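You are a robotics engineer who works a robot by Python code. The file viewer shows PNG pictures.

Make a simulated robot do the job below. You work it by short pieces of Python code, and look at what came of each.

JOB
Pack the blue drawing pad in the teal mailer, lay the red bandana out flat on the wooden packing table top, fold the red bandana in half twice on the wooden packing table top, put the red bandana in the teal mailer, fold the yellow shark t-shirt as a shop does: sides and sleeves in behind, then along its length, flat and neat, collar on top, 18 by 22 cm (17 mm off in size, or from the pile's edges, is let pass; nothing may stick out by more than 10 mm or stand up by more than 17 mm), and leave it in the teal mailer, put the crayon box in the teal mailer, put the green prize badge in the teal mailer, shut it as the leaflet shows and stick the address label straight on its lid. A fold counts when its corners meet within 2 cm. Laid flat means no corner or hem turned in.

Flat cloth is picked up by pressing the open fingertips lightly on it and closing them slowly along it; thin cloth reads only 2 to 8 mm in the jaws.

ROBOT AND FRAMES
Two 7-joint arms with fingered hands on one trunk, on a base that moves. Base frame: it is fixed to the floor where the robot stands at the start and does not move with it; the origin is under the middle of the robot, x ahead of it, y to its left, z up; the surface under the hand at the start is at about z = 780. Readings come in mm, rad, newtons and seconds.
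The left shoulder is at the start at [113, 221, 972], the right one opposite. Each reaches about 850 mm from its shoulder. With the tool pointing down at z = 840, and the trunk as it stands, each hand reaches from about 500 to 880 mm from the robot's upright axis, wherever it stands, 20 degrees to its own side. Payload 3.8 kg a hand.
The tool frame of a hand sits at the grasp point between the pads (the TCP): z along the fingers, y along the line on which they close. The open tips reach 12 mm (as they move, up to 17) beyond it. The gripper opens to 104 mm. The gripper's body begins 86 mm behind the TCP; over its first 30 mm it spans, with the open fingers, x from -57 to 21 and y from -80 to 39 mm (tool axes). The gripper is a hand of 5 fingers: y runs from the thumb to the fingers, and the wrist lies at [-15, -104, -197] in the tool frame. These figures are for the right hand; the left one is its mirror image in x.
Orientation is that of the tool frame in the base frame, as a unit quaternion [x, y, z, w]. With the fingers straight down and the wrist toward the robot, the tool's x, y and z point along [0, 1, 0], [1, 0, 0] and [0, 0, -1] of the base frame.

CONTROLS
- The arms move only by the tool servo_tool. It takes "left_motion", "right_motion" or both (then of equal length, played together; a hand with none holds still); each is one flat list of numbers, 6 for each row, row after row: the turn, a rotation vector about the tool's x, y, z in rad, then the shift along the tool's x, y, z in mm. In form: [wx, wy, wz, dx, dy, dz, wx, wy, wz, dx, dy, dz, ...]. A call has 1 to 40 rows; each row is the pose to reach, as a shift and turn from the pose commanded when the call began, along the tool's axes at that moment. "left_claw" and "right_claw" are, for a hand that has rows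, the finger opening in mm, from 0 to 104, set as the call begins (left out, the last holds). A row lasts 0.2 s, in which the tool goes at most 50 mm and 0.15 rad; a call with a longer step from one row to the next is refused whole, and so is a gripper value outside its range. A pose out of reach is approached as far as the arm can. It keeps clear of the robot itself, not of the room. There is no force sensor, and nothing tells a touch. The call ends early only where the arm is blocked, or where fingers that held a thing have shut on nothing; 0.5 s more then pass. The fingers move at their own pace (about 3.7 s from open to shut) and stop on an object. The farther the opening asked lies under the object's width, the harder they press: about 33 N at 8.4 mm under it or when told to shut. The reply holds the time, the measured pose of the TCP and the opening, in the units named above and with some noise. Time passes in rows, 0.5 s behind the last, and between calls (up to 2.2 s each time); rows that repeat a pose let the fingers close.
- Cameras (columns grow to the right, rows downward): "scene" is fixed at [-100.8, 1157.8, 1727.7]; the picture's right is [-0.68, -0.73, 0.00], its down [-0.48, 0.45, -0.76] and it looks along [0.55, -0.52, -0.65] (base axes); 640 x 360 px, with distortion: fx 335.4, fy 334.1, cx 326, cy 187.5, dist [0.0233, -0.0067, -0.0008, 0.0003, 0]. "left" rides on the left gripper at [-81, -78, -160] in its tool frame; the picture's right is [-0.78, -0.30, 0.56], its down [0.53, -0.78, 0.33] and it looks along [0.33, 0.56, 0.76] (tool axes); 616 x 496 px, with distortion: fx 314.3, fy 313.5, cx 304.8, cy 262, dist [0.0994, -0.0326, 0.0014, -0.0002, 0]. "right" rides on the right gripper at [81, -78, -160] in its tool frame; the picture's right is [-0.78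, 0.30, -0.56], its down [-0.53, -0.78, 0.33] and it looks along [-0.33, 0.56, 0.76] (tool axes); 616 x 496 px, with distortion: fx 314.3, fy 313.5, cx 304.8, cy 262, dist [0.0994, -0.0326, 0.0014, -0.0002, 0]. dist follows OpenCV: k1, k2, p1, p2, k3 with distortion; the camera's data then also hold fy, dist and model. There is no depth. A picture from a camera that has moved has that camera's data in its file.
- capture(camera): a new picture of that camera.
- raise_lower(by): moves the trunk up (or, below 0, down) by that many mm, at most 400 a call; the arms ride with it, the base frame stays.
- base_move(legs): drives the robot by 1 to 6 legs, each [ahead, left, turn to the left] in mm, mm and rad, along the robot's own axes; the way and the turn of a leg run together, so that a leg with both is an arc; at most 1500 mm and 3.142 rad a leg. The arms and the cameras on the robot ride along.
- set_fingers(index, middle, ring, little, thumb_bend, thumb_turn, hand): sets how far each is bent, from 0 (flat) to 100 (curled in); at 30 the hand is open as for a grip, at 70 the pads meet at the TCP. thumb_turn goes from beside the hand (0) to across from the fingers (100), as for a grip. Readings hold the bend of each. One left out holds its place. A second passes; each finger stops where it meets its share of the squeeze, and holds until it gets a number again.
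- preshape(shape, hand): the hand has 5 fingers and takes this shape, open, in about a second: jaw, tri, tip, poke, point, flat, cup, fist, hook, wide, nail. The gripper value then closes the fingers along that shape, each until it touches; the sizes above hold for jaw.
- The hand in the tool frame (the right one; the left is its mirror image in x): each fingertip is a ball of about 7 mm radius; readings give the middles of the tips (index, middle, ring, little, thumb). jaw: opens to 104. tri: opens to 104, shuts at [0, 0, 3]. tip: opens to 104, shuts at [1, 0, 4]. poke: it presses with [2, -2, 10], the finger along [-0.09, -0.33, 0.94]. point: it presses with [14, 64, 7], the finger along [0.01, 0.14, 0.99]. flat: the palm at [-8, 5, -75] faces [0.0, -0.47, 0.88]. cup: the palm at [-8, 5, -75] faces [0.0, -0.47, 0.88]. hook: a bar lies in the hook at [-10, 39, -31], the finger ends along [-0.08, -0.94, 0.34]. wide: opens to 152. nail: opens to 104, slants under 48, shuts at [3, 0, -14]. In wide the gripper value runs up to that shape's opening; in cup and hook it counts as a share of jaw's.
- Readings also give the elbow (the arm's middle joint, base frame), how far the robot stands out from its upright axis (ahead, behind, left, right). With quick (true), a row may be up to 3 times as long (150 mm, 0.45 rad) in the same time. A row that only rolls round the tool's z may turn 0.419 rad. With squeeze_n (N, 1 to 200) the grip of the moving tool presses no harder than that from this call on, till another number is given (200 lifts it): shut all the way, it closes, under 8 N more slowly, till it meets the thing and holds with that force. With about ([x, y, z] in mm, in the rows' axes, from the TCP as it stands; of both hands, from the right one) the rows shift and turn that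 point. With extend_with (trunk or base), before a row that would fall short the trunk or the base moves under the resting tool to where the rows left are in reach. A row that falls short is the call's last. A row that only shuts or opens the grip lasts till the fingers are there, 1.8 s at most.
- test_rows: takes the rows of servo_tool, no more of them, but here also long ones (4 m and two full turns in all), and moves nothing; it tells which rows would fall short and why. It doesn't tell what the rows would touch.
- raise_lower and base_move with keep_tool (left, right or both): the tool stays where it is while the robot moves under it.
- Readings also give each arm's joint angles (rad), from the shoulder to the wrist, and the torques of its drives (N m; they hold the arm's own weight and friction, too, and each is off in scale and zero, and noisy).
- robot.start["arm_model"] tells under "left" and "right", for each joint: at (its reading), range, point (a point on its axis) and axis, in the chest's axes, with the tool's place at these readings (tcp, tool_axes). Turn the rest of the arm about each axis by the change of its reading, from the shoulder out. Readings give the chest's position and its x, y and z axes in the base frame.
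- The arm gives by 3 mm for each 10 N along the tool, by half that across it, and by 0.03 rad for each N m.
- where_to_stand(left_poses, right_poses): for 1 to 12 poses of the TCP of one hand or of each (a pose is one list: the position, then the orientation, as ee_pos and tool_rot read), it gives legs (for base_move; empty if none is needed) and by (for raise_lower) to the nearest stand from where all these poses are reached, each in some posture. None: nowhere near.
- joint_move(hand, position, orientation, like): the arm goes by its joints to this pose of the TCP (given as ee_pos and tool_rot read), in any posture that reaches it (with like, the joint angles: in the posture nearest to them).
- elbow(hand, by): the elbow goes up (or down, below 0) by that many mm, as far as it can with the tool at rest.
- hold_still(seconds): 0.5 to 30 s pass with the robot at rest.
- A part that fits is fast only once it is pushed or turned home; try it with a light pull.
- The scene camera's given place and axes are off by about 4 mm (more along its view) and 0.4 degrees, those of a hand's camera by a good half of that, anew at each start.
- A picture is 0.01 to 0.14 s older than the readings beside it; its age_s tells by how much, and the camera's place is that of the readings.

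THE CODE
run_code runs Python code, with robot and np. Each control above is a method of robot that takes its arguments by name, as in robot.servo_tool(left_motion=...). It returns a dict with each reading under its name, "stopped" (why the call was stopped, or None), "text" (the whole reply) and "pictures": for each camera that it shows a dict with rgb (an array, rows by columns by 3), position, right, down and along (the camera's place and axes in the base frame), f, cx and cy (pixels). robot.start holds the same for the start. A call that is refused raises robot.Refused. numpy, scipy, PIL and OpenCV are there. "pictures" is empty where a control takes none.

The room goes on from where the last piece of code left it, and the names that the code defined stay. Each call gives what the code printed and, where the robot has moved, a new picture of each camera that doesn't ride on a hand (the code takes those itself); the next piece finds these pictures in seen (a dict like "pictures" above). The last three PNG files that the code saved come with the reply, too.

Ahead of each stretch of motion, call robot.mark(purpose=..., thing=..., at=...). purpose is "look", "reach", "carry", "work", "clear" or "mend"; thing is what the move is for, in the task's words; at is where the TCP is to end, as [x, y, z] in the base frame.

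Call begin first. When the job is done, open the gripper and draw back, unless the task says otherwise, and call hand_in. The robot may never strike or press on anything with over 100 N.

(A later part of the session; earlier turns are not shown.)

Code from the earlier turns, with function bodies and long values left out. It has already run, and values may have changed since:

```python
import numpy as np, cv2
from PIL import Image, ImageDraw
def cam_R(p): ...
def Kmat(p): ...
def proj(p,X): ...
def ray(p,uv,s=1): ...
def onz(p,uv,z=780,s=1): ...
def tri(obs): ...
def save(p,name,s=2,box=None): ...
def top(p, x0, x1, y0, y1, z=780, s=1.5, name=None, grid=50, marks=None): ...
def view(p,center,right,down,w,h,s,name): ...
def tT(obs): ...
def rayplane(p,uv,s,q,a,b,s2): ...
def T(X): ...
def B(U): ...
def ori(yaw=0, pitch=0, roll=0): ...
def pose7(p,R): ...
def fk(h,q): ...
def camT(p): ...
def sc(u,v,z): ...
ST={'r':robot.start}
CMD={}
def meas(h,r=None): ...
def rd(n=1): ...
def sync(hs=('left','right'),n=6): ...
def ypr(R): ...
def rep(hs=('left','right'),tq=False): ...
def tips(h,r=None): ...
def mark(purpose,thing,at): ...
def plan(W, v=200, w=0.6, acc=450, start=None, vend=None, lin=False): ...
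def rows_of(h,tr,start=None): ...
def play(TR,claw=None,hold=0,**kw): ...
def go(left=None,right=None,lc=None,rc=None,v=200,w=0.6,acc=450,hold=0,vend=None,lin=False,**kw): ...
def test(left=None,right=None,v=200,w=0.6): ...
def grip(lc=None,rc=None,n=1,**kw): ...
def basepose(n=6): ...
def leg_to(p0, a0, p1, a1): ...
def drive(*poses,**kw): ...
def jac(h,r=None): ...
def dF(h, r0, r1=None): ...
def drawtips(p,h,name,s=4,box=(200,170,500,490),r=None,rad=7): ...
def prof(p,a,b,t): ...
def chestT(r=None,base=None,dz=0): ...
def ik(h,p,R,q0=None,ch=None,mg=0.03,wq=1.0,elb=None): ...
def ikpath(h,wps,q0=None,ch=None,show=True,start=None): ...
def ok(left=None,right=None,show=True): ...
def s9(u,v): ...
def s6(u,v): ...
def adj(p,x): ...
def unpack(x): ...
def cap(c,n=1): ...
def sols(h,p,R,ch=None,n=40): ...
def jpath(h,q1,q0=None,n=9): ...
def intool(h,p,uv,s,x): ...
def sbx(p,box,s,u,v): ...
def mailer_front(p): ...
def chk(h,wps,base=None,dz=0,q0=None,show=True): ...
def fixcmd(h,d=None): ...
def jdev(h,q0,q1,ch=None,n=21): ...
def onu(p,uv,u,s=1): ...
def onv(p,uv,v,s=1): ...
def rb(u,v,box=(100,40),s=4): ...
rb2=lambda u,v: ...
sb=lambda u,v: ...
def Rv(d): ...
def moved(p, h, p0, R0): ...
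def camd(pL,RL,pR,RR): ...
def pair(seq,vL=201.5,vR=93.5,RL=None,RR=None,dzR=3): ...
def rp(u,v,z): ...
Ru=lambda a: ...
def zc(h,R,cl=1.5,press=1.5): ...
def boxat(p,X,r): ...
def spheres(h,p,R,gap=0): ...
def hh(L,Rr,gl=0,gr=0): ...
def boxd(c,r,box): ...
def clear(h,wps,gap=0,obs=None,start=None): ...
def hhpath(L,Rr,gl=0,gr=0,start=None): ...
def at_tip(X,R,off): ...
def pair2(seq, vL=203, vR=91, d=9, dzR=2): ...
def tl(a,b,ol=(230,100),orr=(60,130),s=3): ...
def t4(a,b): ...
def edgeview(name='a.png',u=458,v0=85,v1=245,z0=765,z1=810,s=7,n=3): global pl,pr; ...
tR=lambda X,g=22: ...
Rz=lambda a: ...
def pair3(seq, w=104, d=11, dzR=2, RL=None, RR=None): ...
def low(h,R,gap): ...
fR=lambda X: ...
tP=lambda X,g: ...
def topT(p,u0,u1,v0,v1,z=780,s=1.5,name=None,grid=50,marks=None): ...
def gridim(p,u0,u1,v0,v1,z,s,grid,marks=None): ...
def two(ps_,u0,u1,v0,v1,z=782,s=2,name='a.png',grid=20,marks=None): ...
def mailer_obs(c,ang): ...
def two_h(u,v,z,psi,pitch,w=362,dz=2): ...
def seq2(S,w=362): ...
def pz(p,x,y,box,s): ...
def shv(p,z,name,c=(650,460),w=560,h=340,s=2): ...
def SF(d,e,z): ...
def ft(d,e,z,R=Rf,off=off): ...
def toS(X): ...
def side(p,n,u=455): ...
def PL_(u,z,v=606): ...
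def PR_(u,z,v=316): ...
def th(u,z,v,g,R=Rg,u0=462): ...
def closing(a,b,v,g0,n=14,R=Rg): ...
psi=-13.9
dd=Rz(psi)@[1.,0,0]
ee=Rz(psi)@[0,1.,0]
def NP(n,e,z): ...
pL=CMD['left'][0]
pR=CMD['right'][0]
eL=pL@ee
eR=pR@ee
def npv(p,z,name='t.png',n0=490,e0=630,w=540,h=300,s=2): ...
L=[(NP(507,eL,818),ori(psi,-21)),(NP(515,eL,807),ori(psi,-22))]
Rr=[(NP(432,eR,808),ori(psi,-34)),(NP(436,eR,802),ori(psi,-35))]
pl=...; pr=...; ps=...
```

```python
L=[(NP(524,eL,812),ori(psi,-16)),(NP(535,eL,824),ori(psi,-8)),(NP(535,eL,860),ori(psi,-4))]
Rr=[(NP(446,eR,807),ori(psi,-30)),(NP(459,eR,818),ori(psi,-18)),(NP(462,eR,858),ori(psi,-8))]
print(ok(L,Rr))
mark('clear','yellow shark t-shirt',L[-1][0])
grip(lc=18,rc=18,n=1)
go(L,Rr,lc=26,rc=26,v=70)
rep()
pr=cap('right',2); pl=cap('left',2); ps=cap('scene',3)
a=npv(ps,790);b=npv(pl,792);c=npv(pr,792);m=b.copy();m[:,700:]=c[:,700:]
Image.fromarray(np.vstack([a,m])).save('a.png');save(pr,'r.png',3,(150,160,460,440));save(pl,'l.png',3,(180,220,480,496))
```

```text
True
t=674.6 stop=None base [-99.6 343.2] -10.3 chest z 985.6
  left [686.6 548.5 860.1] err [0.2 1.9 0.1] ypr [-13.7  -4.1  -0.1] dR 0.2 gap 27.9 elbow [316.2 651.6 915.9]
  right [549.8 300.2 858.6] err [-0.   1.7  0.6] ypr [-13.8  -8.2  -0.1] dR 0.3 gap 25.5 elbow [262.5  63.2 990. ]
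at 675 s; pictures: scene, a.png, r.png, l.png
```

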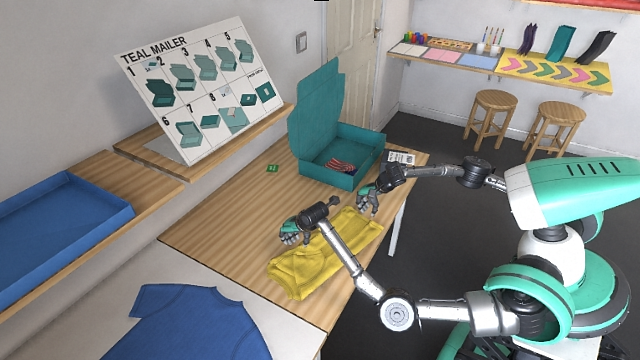

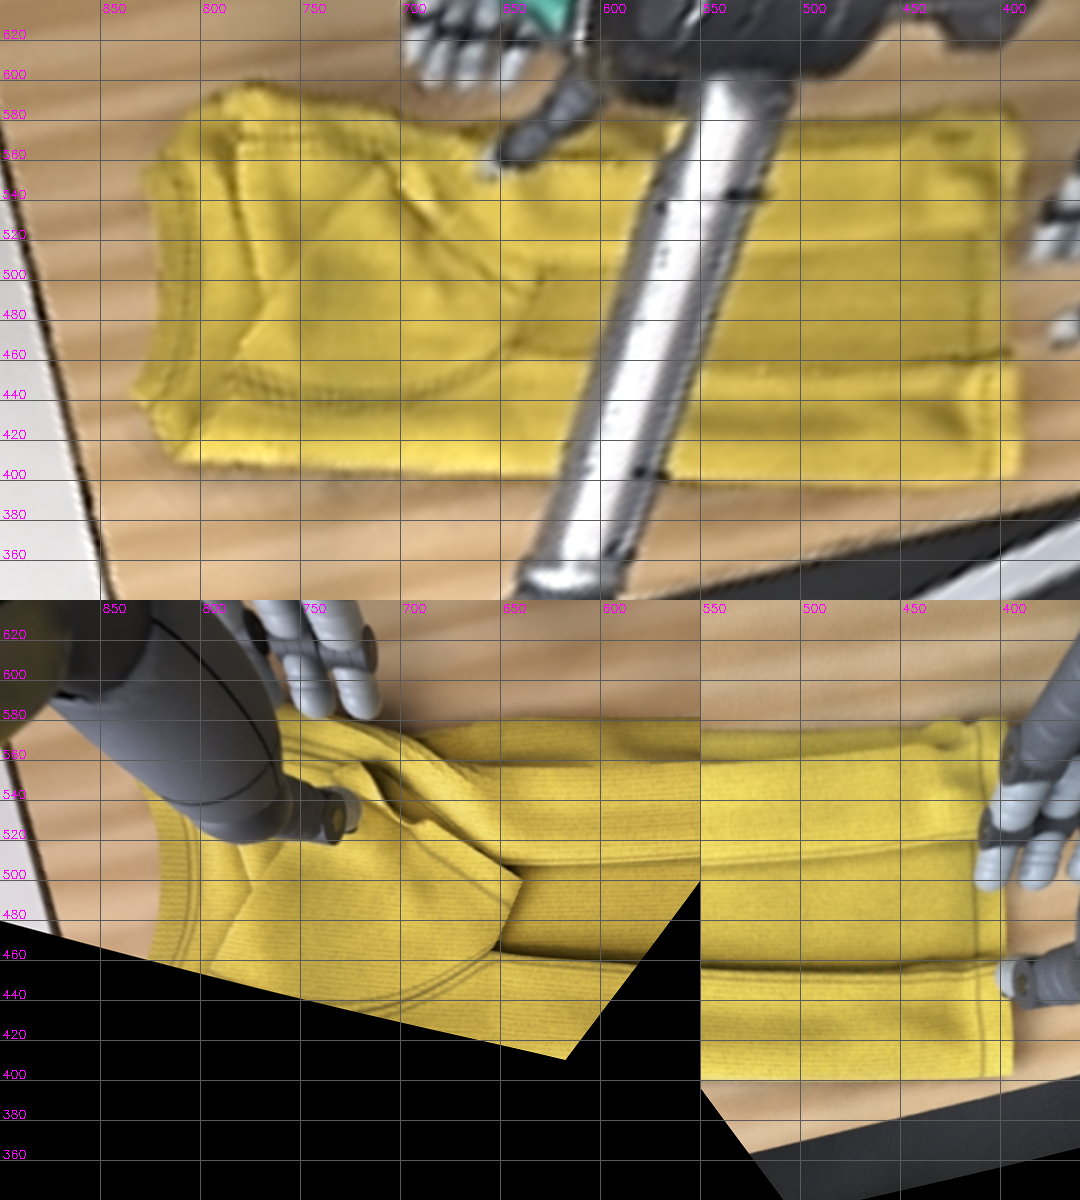

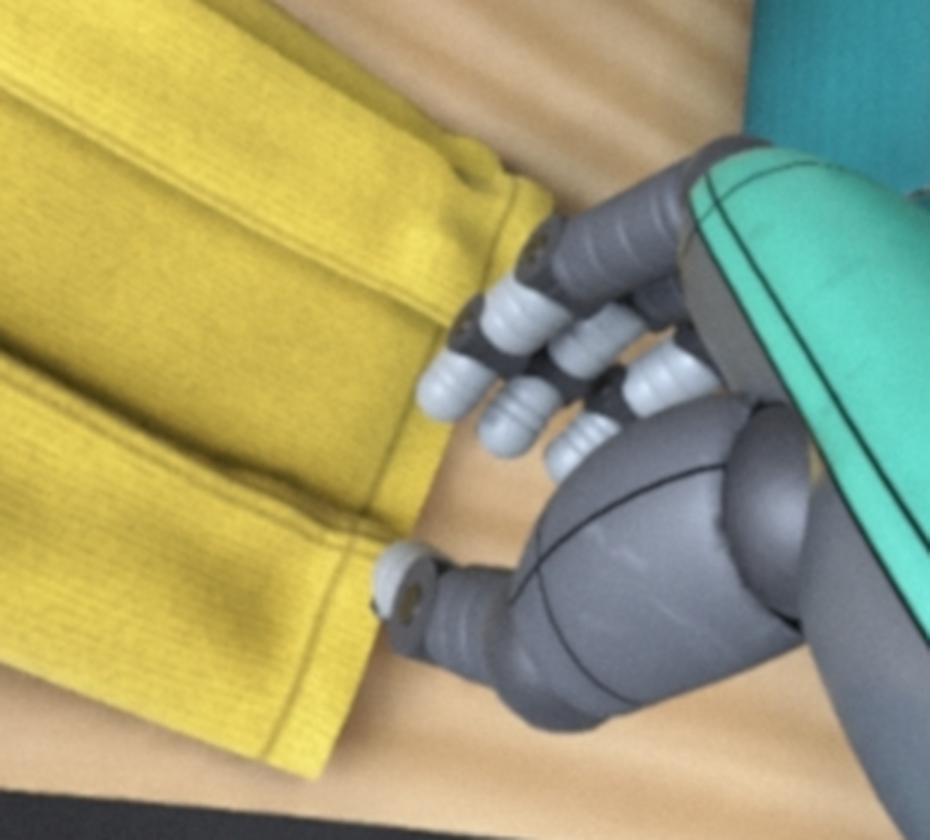

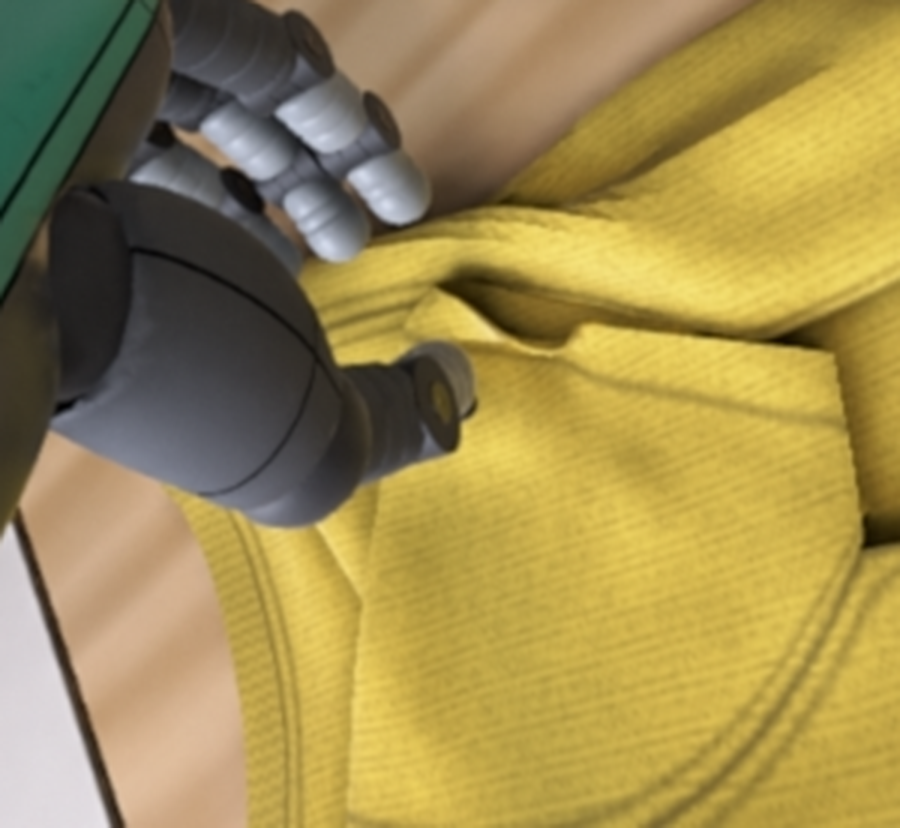

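```python
PR0=NP(489,452,0);PL0=NP(494,700,0);print(PR0,PL0)
ax0=np.degrees(np.arctan2(*(NP(500,828,0)-NP(488,393,0))[[1,0]]));print(ax0)
def turn(yl,yr,v0,zl=791,zr=792,uE=536):
    L=[];Rr=[]
    for f,u in ((0,PR0[0]),(.2,PR0[0]),(.4,PR0[0]-1),(.6,570),(.8,554),(1,uE)):
        th_=-ax0*f;c=np.array([u,PR0[1]+(v0-PR0[1])*f,0]);Q=Rz(th_)
        Rr.append((c+[0,0,zr],ori(yr+th_,0)));L.append((c+Q@(PL0-PR0)+[0,0,zl],ori(yl+th_,0)))
    return L,Rr
res=[]
for yl,yr in ((20,50),(35,60)):
  L,Rr=turn(yl,yr,360)
  print(yl,yr,hhpath(L[1:],Rr[1:],70,70,start={'left':L[0],'right':Rr[0]}))
  for bu in (30,60,90):
    for bv in (280,360,440):
      for ba in (-25,-10):
        b=(bu,bv,ba);e=[chk('left',L,base=b,show=False)[1],chk('right',Rr,base=b,show=False)[1]]
        res.append((max(e),yl,yr,b,e))
res.sort(key=lambda x:x[0])
for x in res[:14]:print(x)
```

```text
[583.3 321.3   0. ] [647.7 560.8   0. ]
74.51982752719998
20 50 (87.2, (0, 3))
35 60 (84.6, (0, 3))
(0.0, 20, 50, (30, 280, -10), [0.0, 0.0])
(0.0, 20, 50, (30, 360, -25), [0.0, 0.0])
(0.0, 20, 50, (30, 360, -10), [0.0, 0.0])
(0.0, 20, 50, (30, 440, -25), [0.0, 0.0])
(0.0, 20, 50, (30, 440, -10), [0.0, 0.0])
(0.0, 20, 50, (60, 280, -10), [0.0, 0.0])
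(0.0, 20, 50, (60, 360, -25), [0.0, 0.0])
(0.0, 20, 50, (60, 360, -10), [0.0, 0.0])
(0.0, 20, 50, (60, 440, -25), [0.0, 0.0])
(0.0, 20, 50, (60, 440, -10), [0.0, 0.0])
(0.0, 20, 50, (90, 280, -10), [0.0, 0.0])
(0.0, 20, 50, (90, 360, -10), [0.0, 0.0])
(0.0, 20, 50, (90, 440, -25), [0.0, 0.0])
(0.0, 20, 50, (90, 440, -10), [0.0, 0.0])
at 675 s; pictures: none, as the robot has not moved
```

```python
L,Rr=turn(20,50,360)
for b in [(-60,343,-10),(-40,343,-10),(-20,343,-10),(0,343,-10),(-40,343,-20),(-20,343,-20),(-40,300,-20)]:
    print(b,chk('left',L,base=b,show=False)[1],chk('right',Rr,base=b,show=False)[1])
```

```text
(-60, 343, -10) 22.7 0.0
(-40, 343, -10) 6.6 0.0
(-20, 343, -10) 0.0 0.0
(0, 343, -10) 0.0 0.0
(-40, 343, -20) 0.0 0.0
(-20, 343, -20) 0.0 0.0
(-40, 300, -20) 0.0 11.0
at 675 s; pictures: none, as the robot has not moved
```

```python
up=np.array([0,0,1.])
mark('reach','yellow shark t-shirt',L[0][0])
Lh=[(L[0][0]+45*up,L[0][1])];Rh=[(Rr[0][0]+45*up,Rr[0][1])]
print(ok(Lh,Rh),hhpath(Lh,Rh,70,70))
go(Lh,Rh,lc=70,rc=70,v=150,w=0.7)
drive((-15,345,-10),keep_tool='both')
rep()
print(ok(L,Rr))
go([L[0]],[Rr[0]],v=80)
rep()
ps=cap('scene',2);topT(ps,420,950,180,740,z=788,s=1.6,name='a.png',grid=50)
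```

```text
True (77.7, (0, 0))
t=679.6 stop=None base [-19.2 341.9] -10.2 chest z 985.7
  left [646.  562.3 835.6] err [0. 0. 0.] ypr [20.2  0.1 -0.1] dR 0.0 gap 68.5 elbow [330.9 728.  862.9]
  right [581.2 322.4 837. ] err [0. 0. 0.] ypr [50.2  0.1  0.1] dR 0.0 gap 70.8 elbow [324.6  -9.1 934.9]
True
t=680.9 stop=None base [-19.3 341.9] -10.2 chest z 986.2
  left [647.3 560.6 796.1] err [-0.4 -0.2  5.1] ypr [20.1  0.7 -0.2] dR 0.7 gap 68.9 elbow [316.9 732.4 849.1]
  right [582.3 321.8 794.2] err [-1.   0.5  2.2] ypr [50.2  0.4 -0. ] dR 0.4 gap 70.8 elbow [318.6 -11.2 913. ]
at 681 s; pictures: scene, a.png
```

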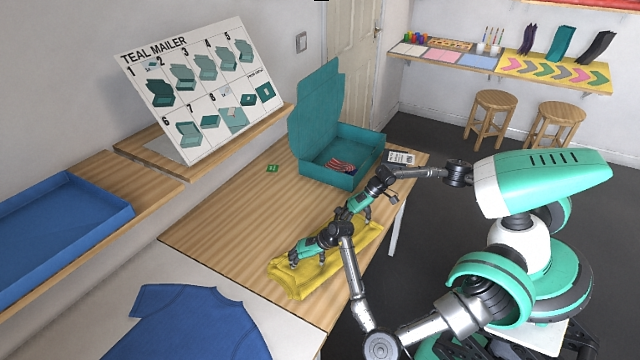

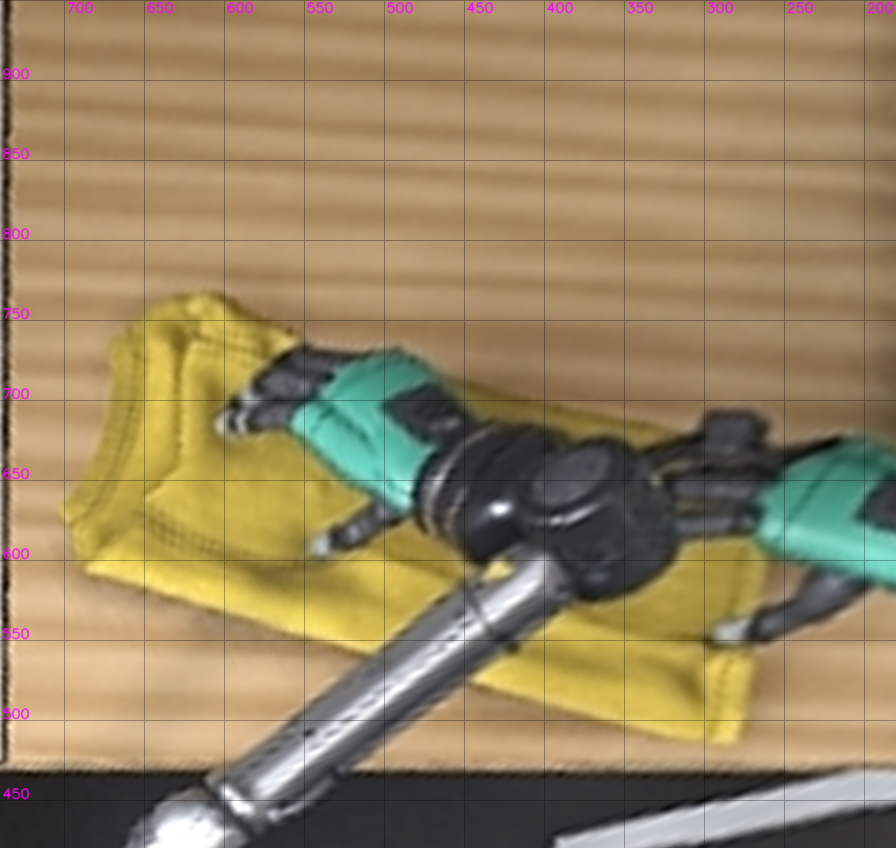

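```python
from scipy.interpolate import PchipInterpolator as PI
uf=PI([0,.2,.4,.6,.8,1],[PR0[0],PR0[0],PR0[0]-1,570,554,536])
L=[];Rr=[]
for f in np.linspace(0,1,16)[1:]:
    th_=-ax0*f;c=np.array([uf(f),PR0[1]+(360-PR0[1])*f,0]);Q=Rz(th_)
    Rr.append((c+[0,0,791.5],ori(50+th_,0)));L.append((c+Q@(PL0-PR0)+[0,0,792],ori(20+th_,0)))
print(ok(L,Rr))
mark('work','yellow shark t-shirt',L[-1][0])
go(L,Rr,v=90,w=0.4,acc=250)
rep()
ps=cap('scene',2);pr=cap('right',1); pl=cap('left',1)
topT(ps,420,950,180,560,z=788,s=1.8,name='a.png',grid=20);save(pr,'r.png',1.3);save(pl,'l.png',1.3)
```

```text
True
t=685.2 stop=None base [-19.3 341.9] -10.2 chest z 985.2
  left [783.6 362.4 796. ] err [-0.5  0.6  4. ] ypr [-54.4   0.4  -0.1] dR 0.4 gap 39.3 elbow [423.8 541.7 925.1]
  right [536.1 359.8 794.4] err [ 0.1 -0.2  2.9] ypr [-24.2   0.3   0. ] dR 0.5 gap 70.6 elbow [347.   75.  943.9]
at 685 s; pictures: scene, a.png, r.png, l.png
```

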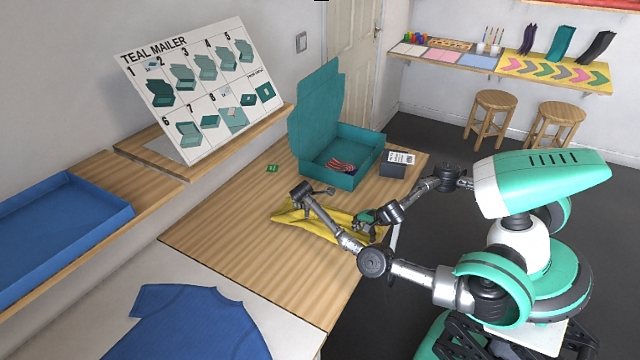

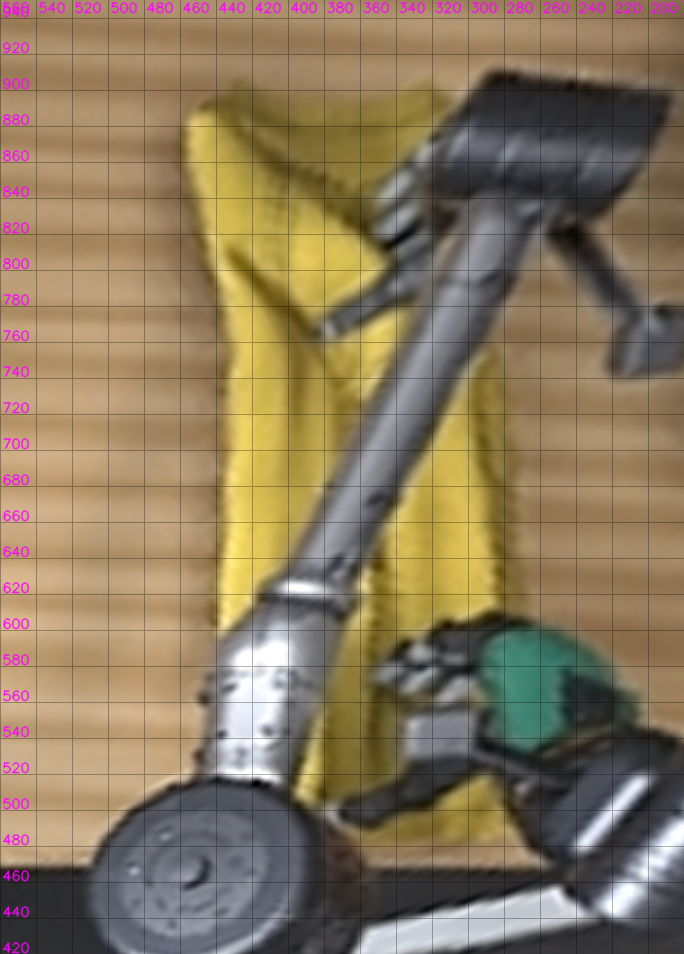

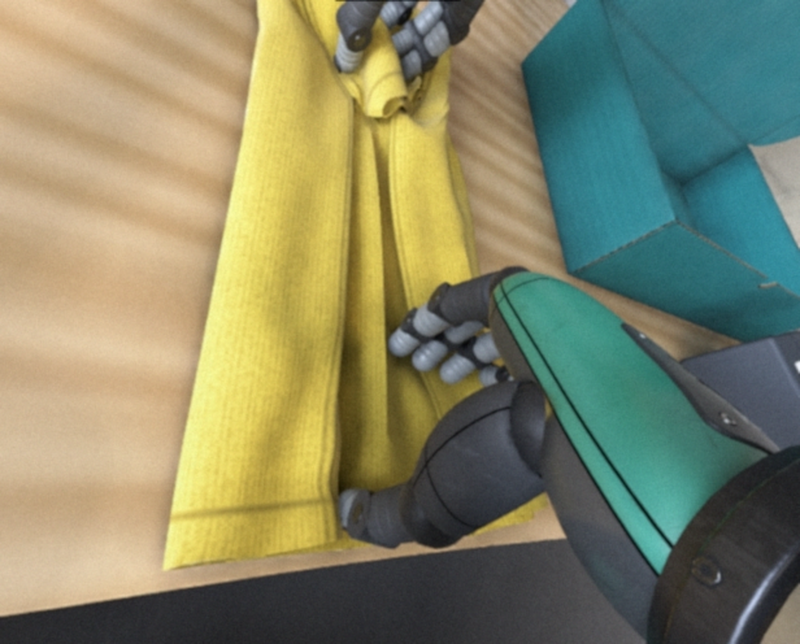

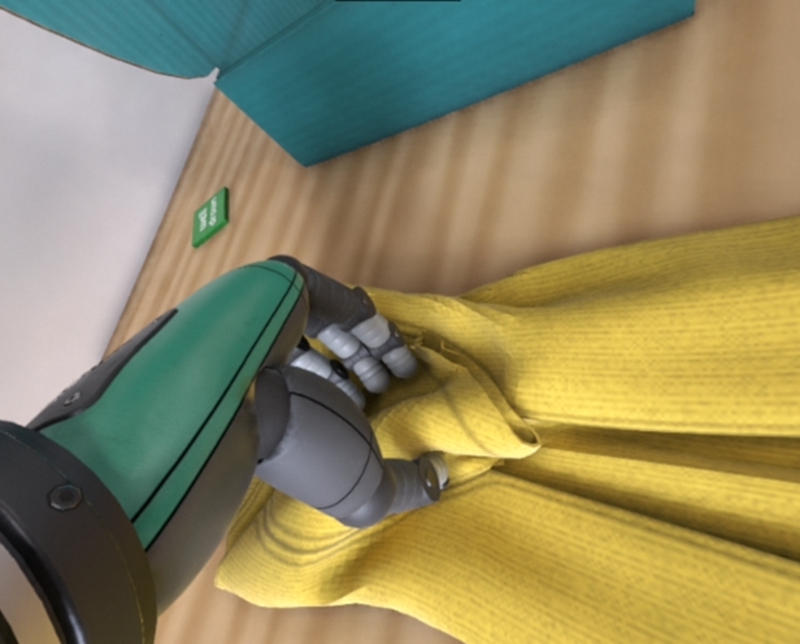

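```python
p,R=CMD['left']
print(np.round((tips('left')-meas('left')[0])@R,1).tolist(),ST['r']['left_bend'])
mark('mend','yellow shark t-shirt',p+2*up)
play({'left':[(p+1.5*up,R)]*6},claw={'left':76})
rep()
print(np.round((tips('left')-meas('left')[0])@R,1).tolist(),ST['r']['left_bend'])
pr=cap('right',1); pl=cap('left',1)
save(pr,'r.png',1.3);save(pl,'l.png',1.3)
```

```text
[[-5.5, 22.6, 2.8], [10.6, 23.6, 2.9], [28.8, 20.0, 0.4], [43.0, 21.2, -12.2], [0.1, -29.5, 2.8]] [58.0, 57.0, 60.0, 60.0, 55.0, 100.0]
t=687.0 stop=None base [-19.3 341.9] -10.2 chest z 985.2
  left [783.1 360.5 796.1] err [-1.  -1.4  2.6] ypr [-54.4   0.5  -0. ] dR 0.5 gap 58.4 elbow [423.8 541.8 924.2]
  right [535.8 359.6 794.3] err [-0.2 -0.4  2.8] ypr [-24.2   0.4  -0.1] dR 0.5 gap 70.0 elbow [346.2  75.2 943.8]
[[-5.8, 37.0, 4.4], [10.9, 41.1, 3.8], [28.5, 39.1, -1.0], [42.3, 40.8, -12.8], [-1.2, -29.3, 3.1]] [46.0, 44.0, 46.0, 46.0, 49.0, 100.0]
at 687 s; pictures: scene, r.png, l.png
```

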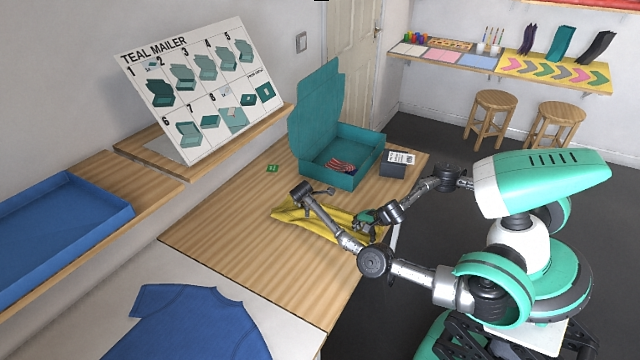

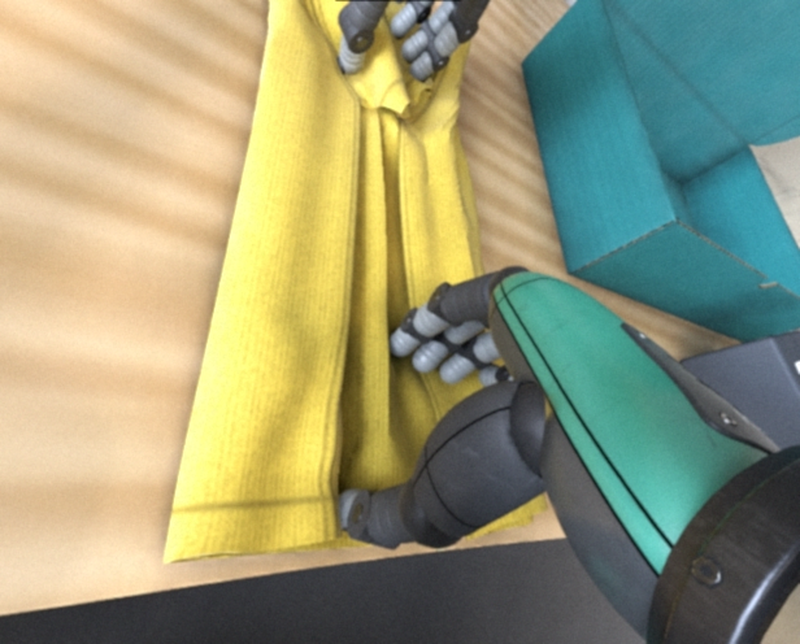

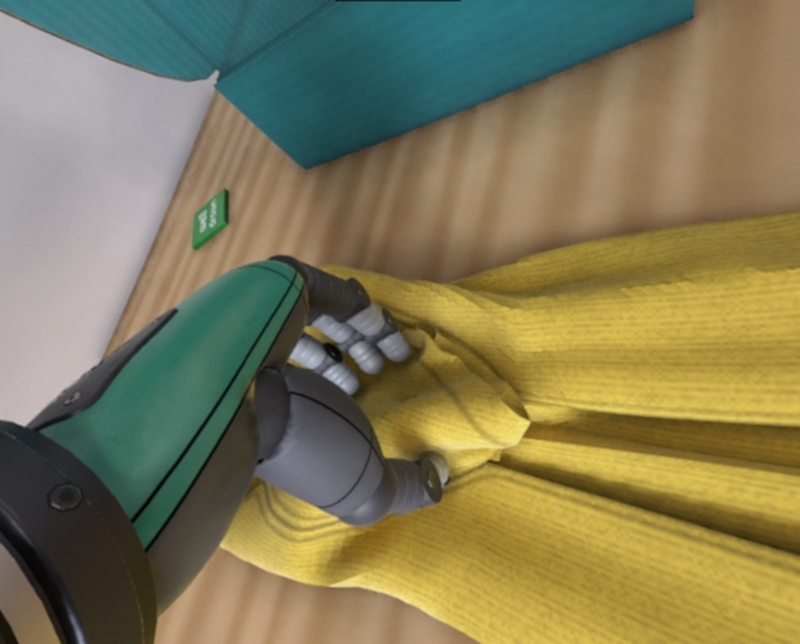

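```python
p,R=CMD['left']
play({'left':[(p+1.0*up-2*R[:,1],R)]*6},claw={'left':88})
rep()
print(np.round((tips('left')-meas('left')[0])@R,1).tolist(),ST['r']['left_bend'])
pr=cap('right',1); pl=cap('left',1)
save(pr,'r.png',1.3);save(pl,'l.png',1.3)
```

```text
t=689.1 stop=None base [-19.3 341.9] -10.2 chest z 985.2
  left [782.2 362.8 796.7] err [-0.6 -0.6  2.2] ypr [-54.4   0.4  -0.1] dR 0.4 gap 83.7 elbow [423.4 544.  922.8]
  right [535.7 360.  794.4] err [-0.3 -0.   2.9] ypr [-24.2   0.3   0. ] dR 0.5 gap 70.6 elbow [346.2  75.2 943.8]
[[-5.8, 45.3, 4.5], [11.0, 48.2, 3.1], [27.5, 46.7, -0.1], [41.9, 46.9, -15.6], [-1.5, -36.3, 5.0]] [40.0, 38.0, 39.0, 41.0, 40.0, 99.0]
at 690 s; pictures: scene, r.png, l.png
```

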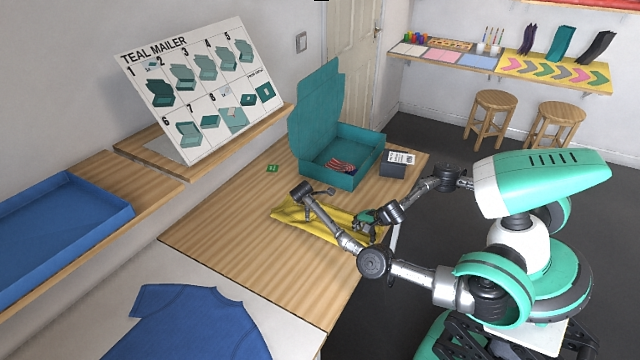

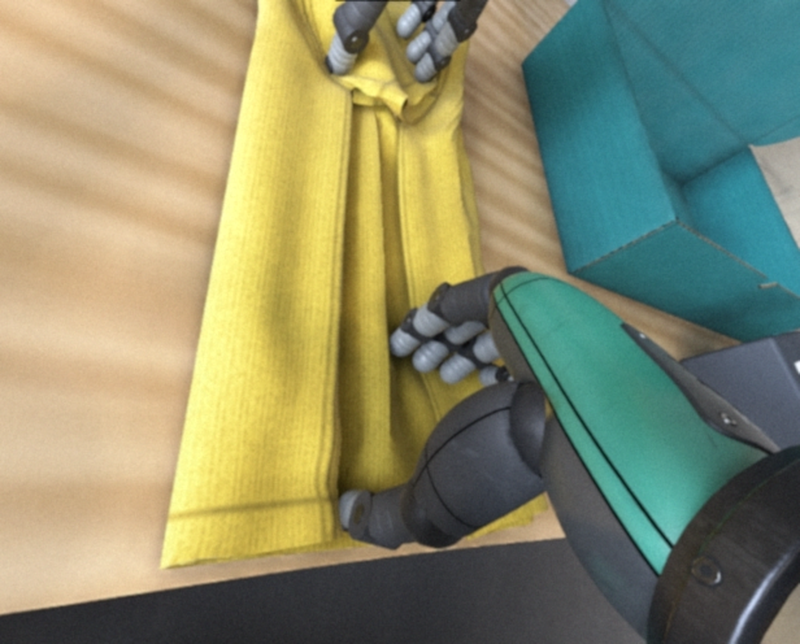

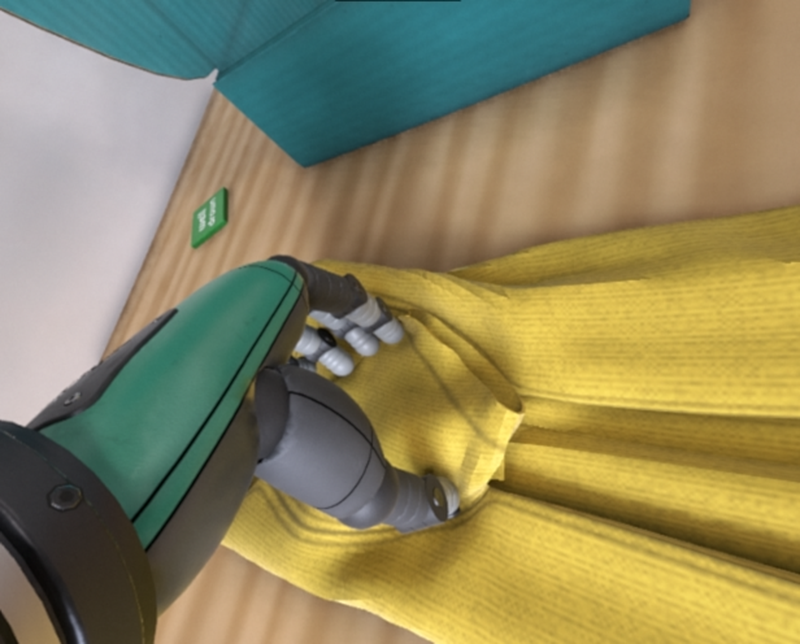

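```python
pL,RL_=CMD['left'];pR,RR_=CMD['right']
mark('clear','yellow shark t-shirt',(730,400,870))
L=[(pL+20*up,RL_),((740,400,868),ori(-45,0))];Rr=[(pR+20*up,RR_),((545,320,868),ori(-10,0))]
print(ok(L,Rr),hhpath(L,Rr,80,70))
go(L,Rr,v=130)
rep()
ps=cap('scene',3);pr=cap('right',2); pl=cap('left',2)
two([ps,pl,pr],450,930,230,490,z=790,s=1.9,name='a.png',grid=20);save(pr,'r.png',1.4);save(pl,'l.png',1.4)
```

```text
True (69.6, (0, 3))
t=692.1 stop=None base [-19.3 341.9] -10.2 chest z 985.7
  left [739.3 399.6 868.4] err [-0.7 -0.4  0.4] ypr [-45.2  -0.1  -0.1] dR 0.2 gap 89.2 elbow [412.8 606.2 909.9]
  right [544.9 320.7 867.7] err [-0.1  0.7 -0.3] ypr [-10.2   0.2  -0.1] dR 0.3 gap 70.6 elbow [335.5  18.8 999. ]
at 692 s; pictures: scene, a.png, r.png, l.png
```

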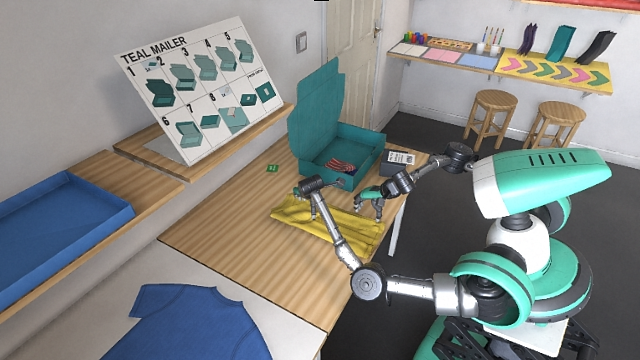

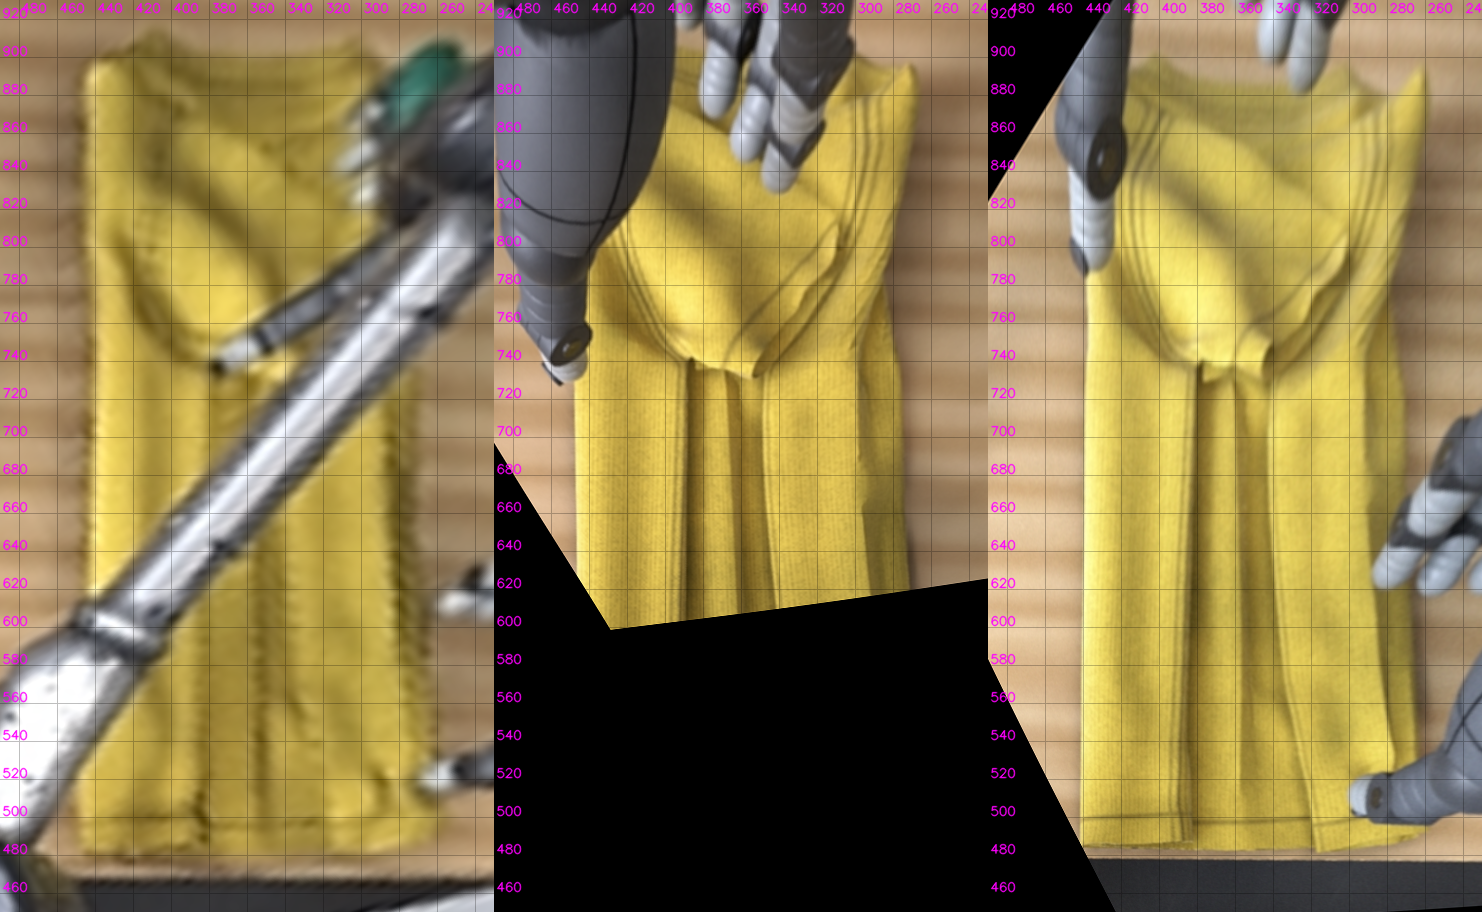

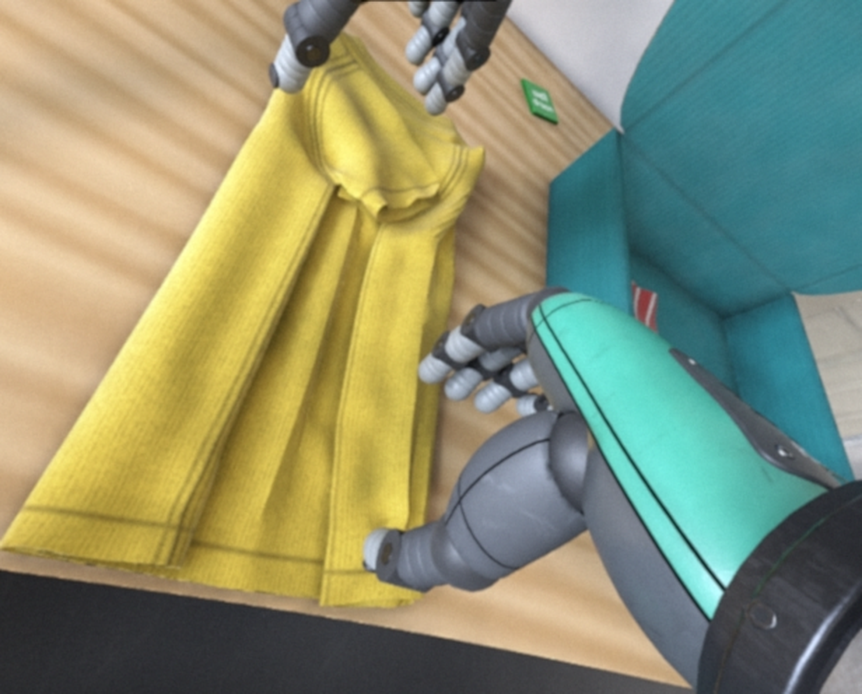

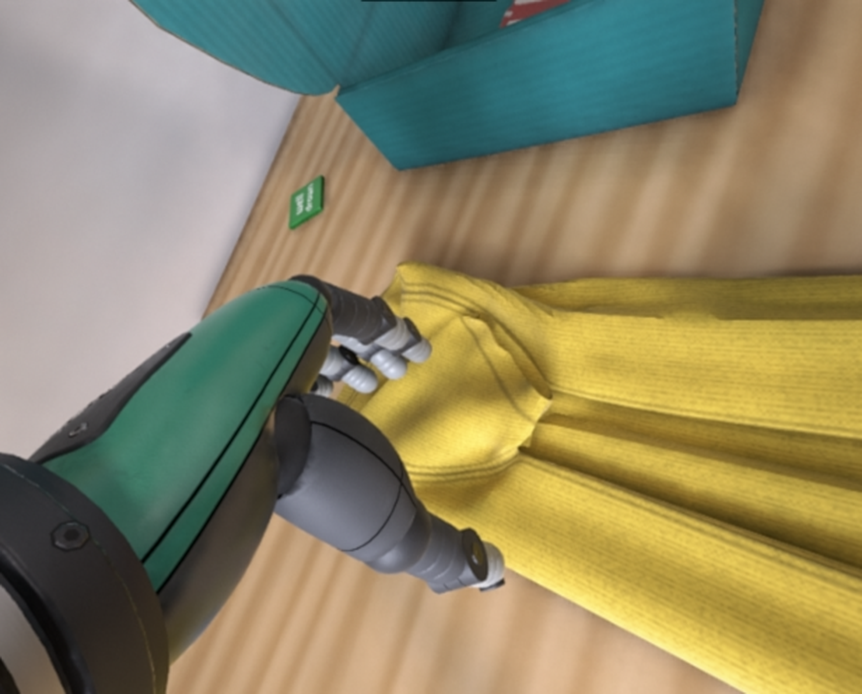

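```python
mark('mend','yellow shark t-shirt',(660,440,800))
for h in ('left','right'):
    ST['r']=robot.preshape(shape='flat',hand=h)
rep()
for h in ('left','right'):
    p,R=meas(h)[:2];print(h,np.round((tips(h)-p)@R,1).tolist(),ST['r'][h+'_bend'])
pr=cap('right',1); pl=cap('left',1);ps=cap('scene',2)
save(pr,'r.png',1.3);save(pl,'l.png',1.3);save(ps,'s.png',5,(260,150,440,270))
```

```text
t=693.9 stop=None base [-19.3 341.9] -10.2 chest z 985.7
  left [739.3 399.6 868.2] err [-0.7 -0.4  0.2] ypr [-45.2  -0.1  -0.1] dR 0.2 gap 96.0 elbow [412.8 606.2 909.9]
  right [545.2 320.9 867.4] err [ 0.2  0.9 -0.6] ypr [-10.2   0.2  -0.1] dR 0.3 gap 96.0 elbow [335.5  18.8 999. ]
left [[-12.5, 96.1, -24.7], [11.1, 106.0, -18.7], [32.5, 98.6, -23.6], [55.2, 75.1, -36.1], [-40.3, 57.1, -47.5]] [1.0, 0.0, 0.0, 1.0, 70.0, 0.0]
right [[12.0, 95.0, -22.2], [-9.6, 104.2, -17.4], [-32.7, 94.2, -20.0], [-54.6, 71.7, -31.7], [47.1, 52.9, -46.2]] [1.0, 2.0, 3.0, 4.0, 34.0, 13.0]
at 694 s; pictures: scene, r.png, l.png, s.png
```

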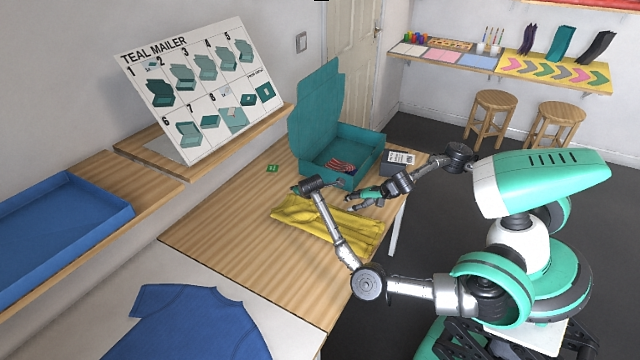

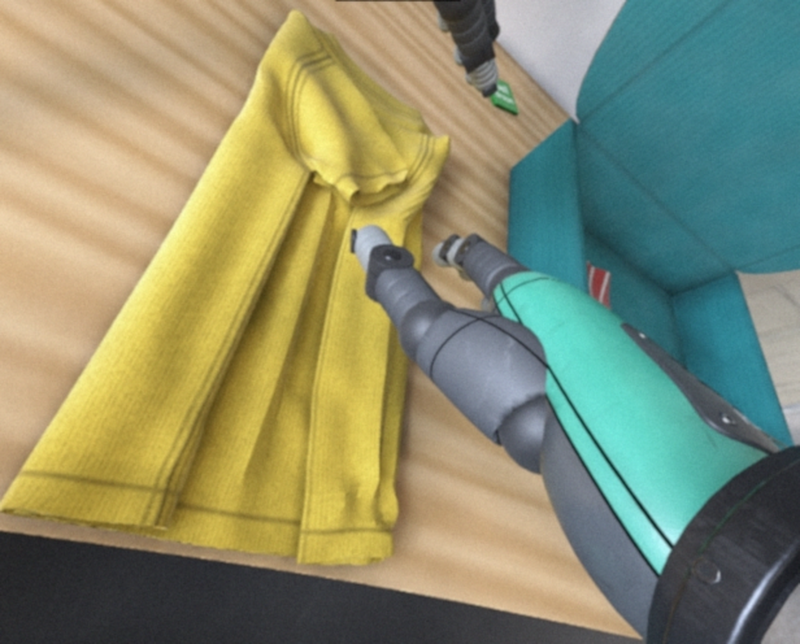

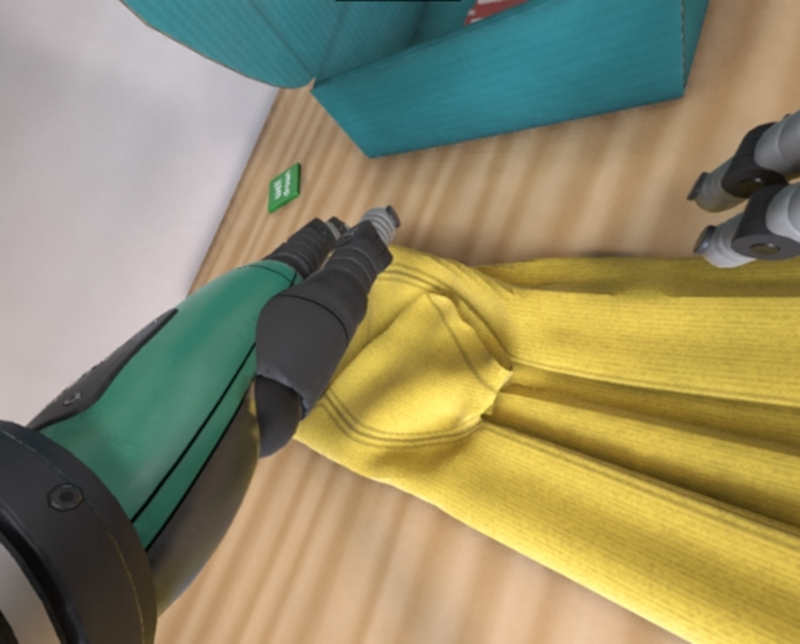

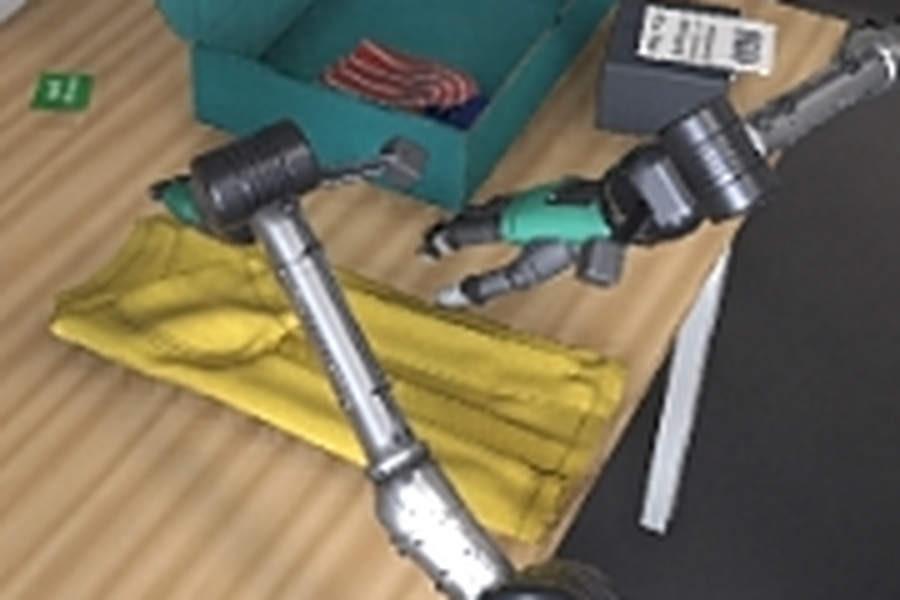

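```python
OFL={'left':np.array([11,106,-18.7]),'right':np.array([-11,106,-18.7])}
def fl(h,u,v,z,yaw,pitch=10):
    R=ori(yaw,pitch);return (np.array([u,v,z],float)-R@OFL[h],R)
L=[fl('left',755,405,850,-30),fl('left',735,412,815,-25),fl('left',735,412,788,-25)]
Rr=[fl('right',700,305,860,15),fl('right',735,306,818,25),fl('right',735,306,790.5,25)]
print(ok(L,Rr),hhpath(L,Rr,0,0))
go(L,Rr,v=120)
rep()
print(np.round(tips('left')).tolist(),np.round(tips('right')).tolist())
go([fl('left',735,415,788,-25)],[fl('right',735,292,790.5,25)],v=30)
rep()
ps=cap('scene',2);pr=cap('right',1); pl=cap('left',1)
topT(ps,450,930,230,490,z=790,s=1.9,name='a.png',grid=20);save(pr,'r.png',1.3);save(pl,'l.png',1.3)
```

```text
True (50.7, (0, 0))
t=697.2 stop=None base [-19.3 341.9] -10.2 chest z 985.4
  left [638.1 445.7 752. ] err [-0.6  0.9  0.8] ypr [-25.3  10.    0.1] dR 0.4 gap 0.0 elbow [293.1 725.1 809. ]
  right [638.6 274.2 753.6] err [-0.1  1.  -0.1] ypr [25.  10.3 -0. ] dR 0.3 gap 0.0 elbow [305.  -47.2 931.1]
[[714.0, 396.0, 793.0], [735.0, 411.0, 791.0], [736.0, 435.0, 792.0], [723.0, 467.0, 801.0], [664.0, 389.0, 809.0]] [[715.0, 323.0, 792.0], [736.0, 306.0, 793.0], [738.0, 284.0, 797.0], [722.0, 253.0, 801.0], [663.0, 330.0, 810.0]]
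t=698.5 stop=None base [-19.3 341.9] -10.2 chest z 985.4
  left [638.1 448.2 751.9] err [-0.6  0.4  0.7] ypr [-25.3  10.1   0. ] dR 0.3 gap 96.0 elbow [291.8 726.8 810.1]
  right [638.7 259.9 753.9] err [-0.   0.7  0.2] ypr [25.1 10.3 -0. ] dR 0.3 gap 0.0 elbow [299.4 -55.6 931.1]
at 699 s; pictures: scene, a.png, r.png, l.png
```

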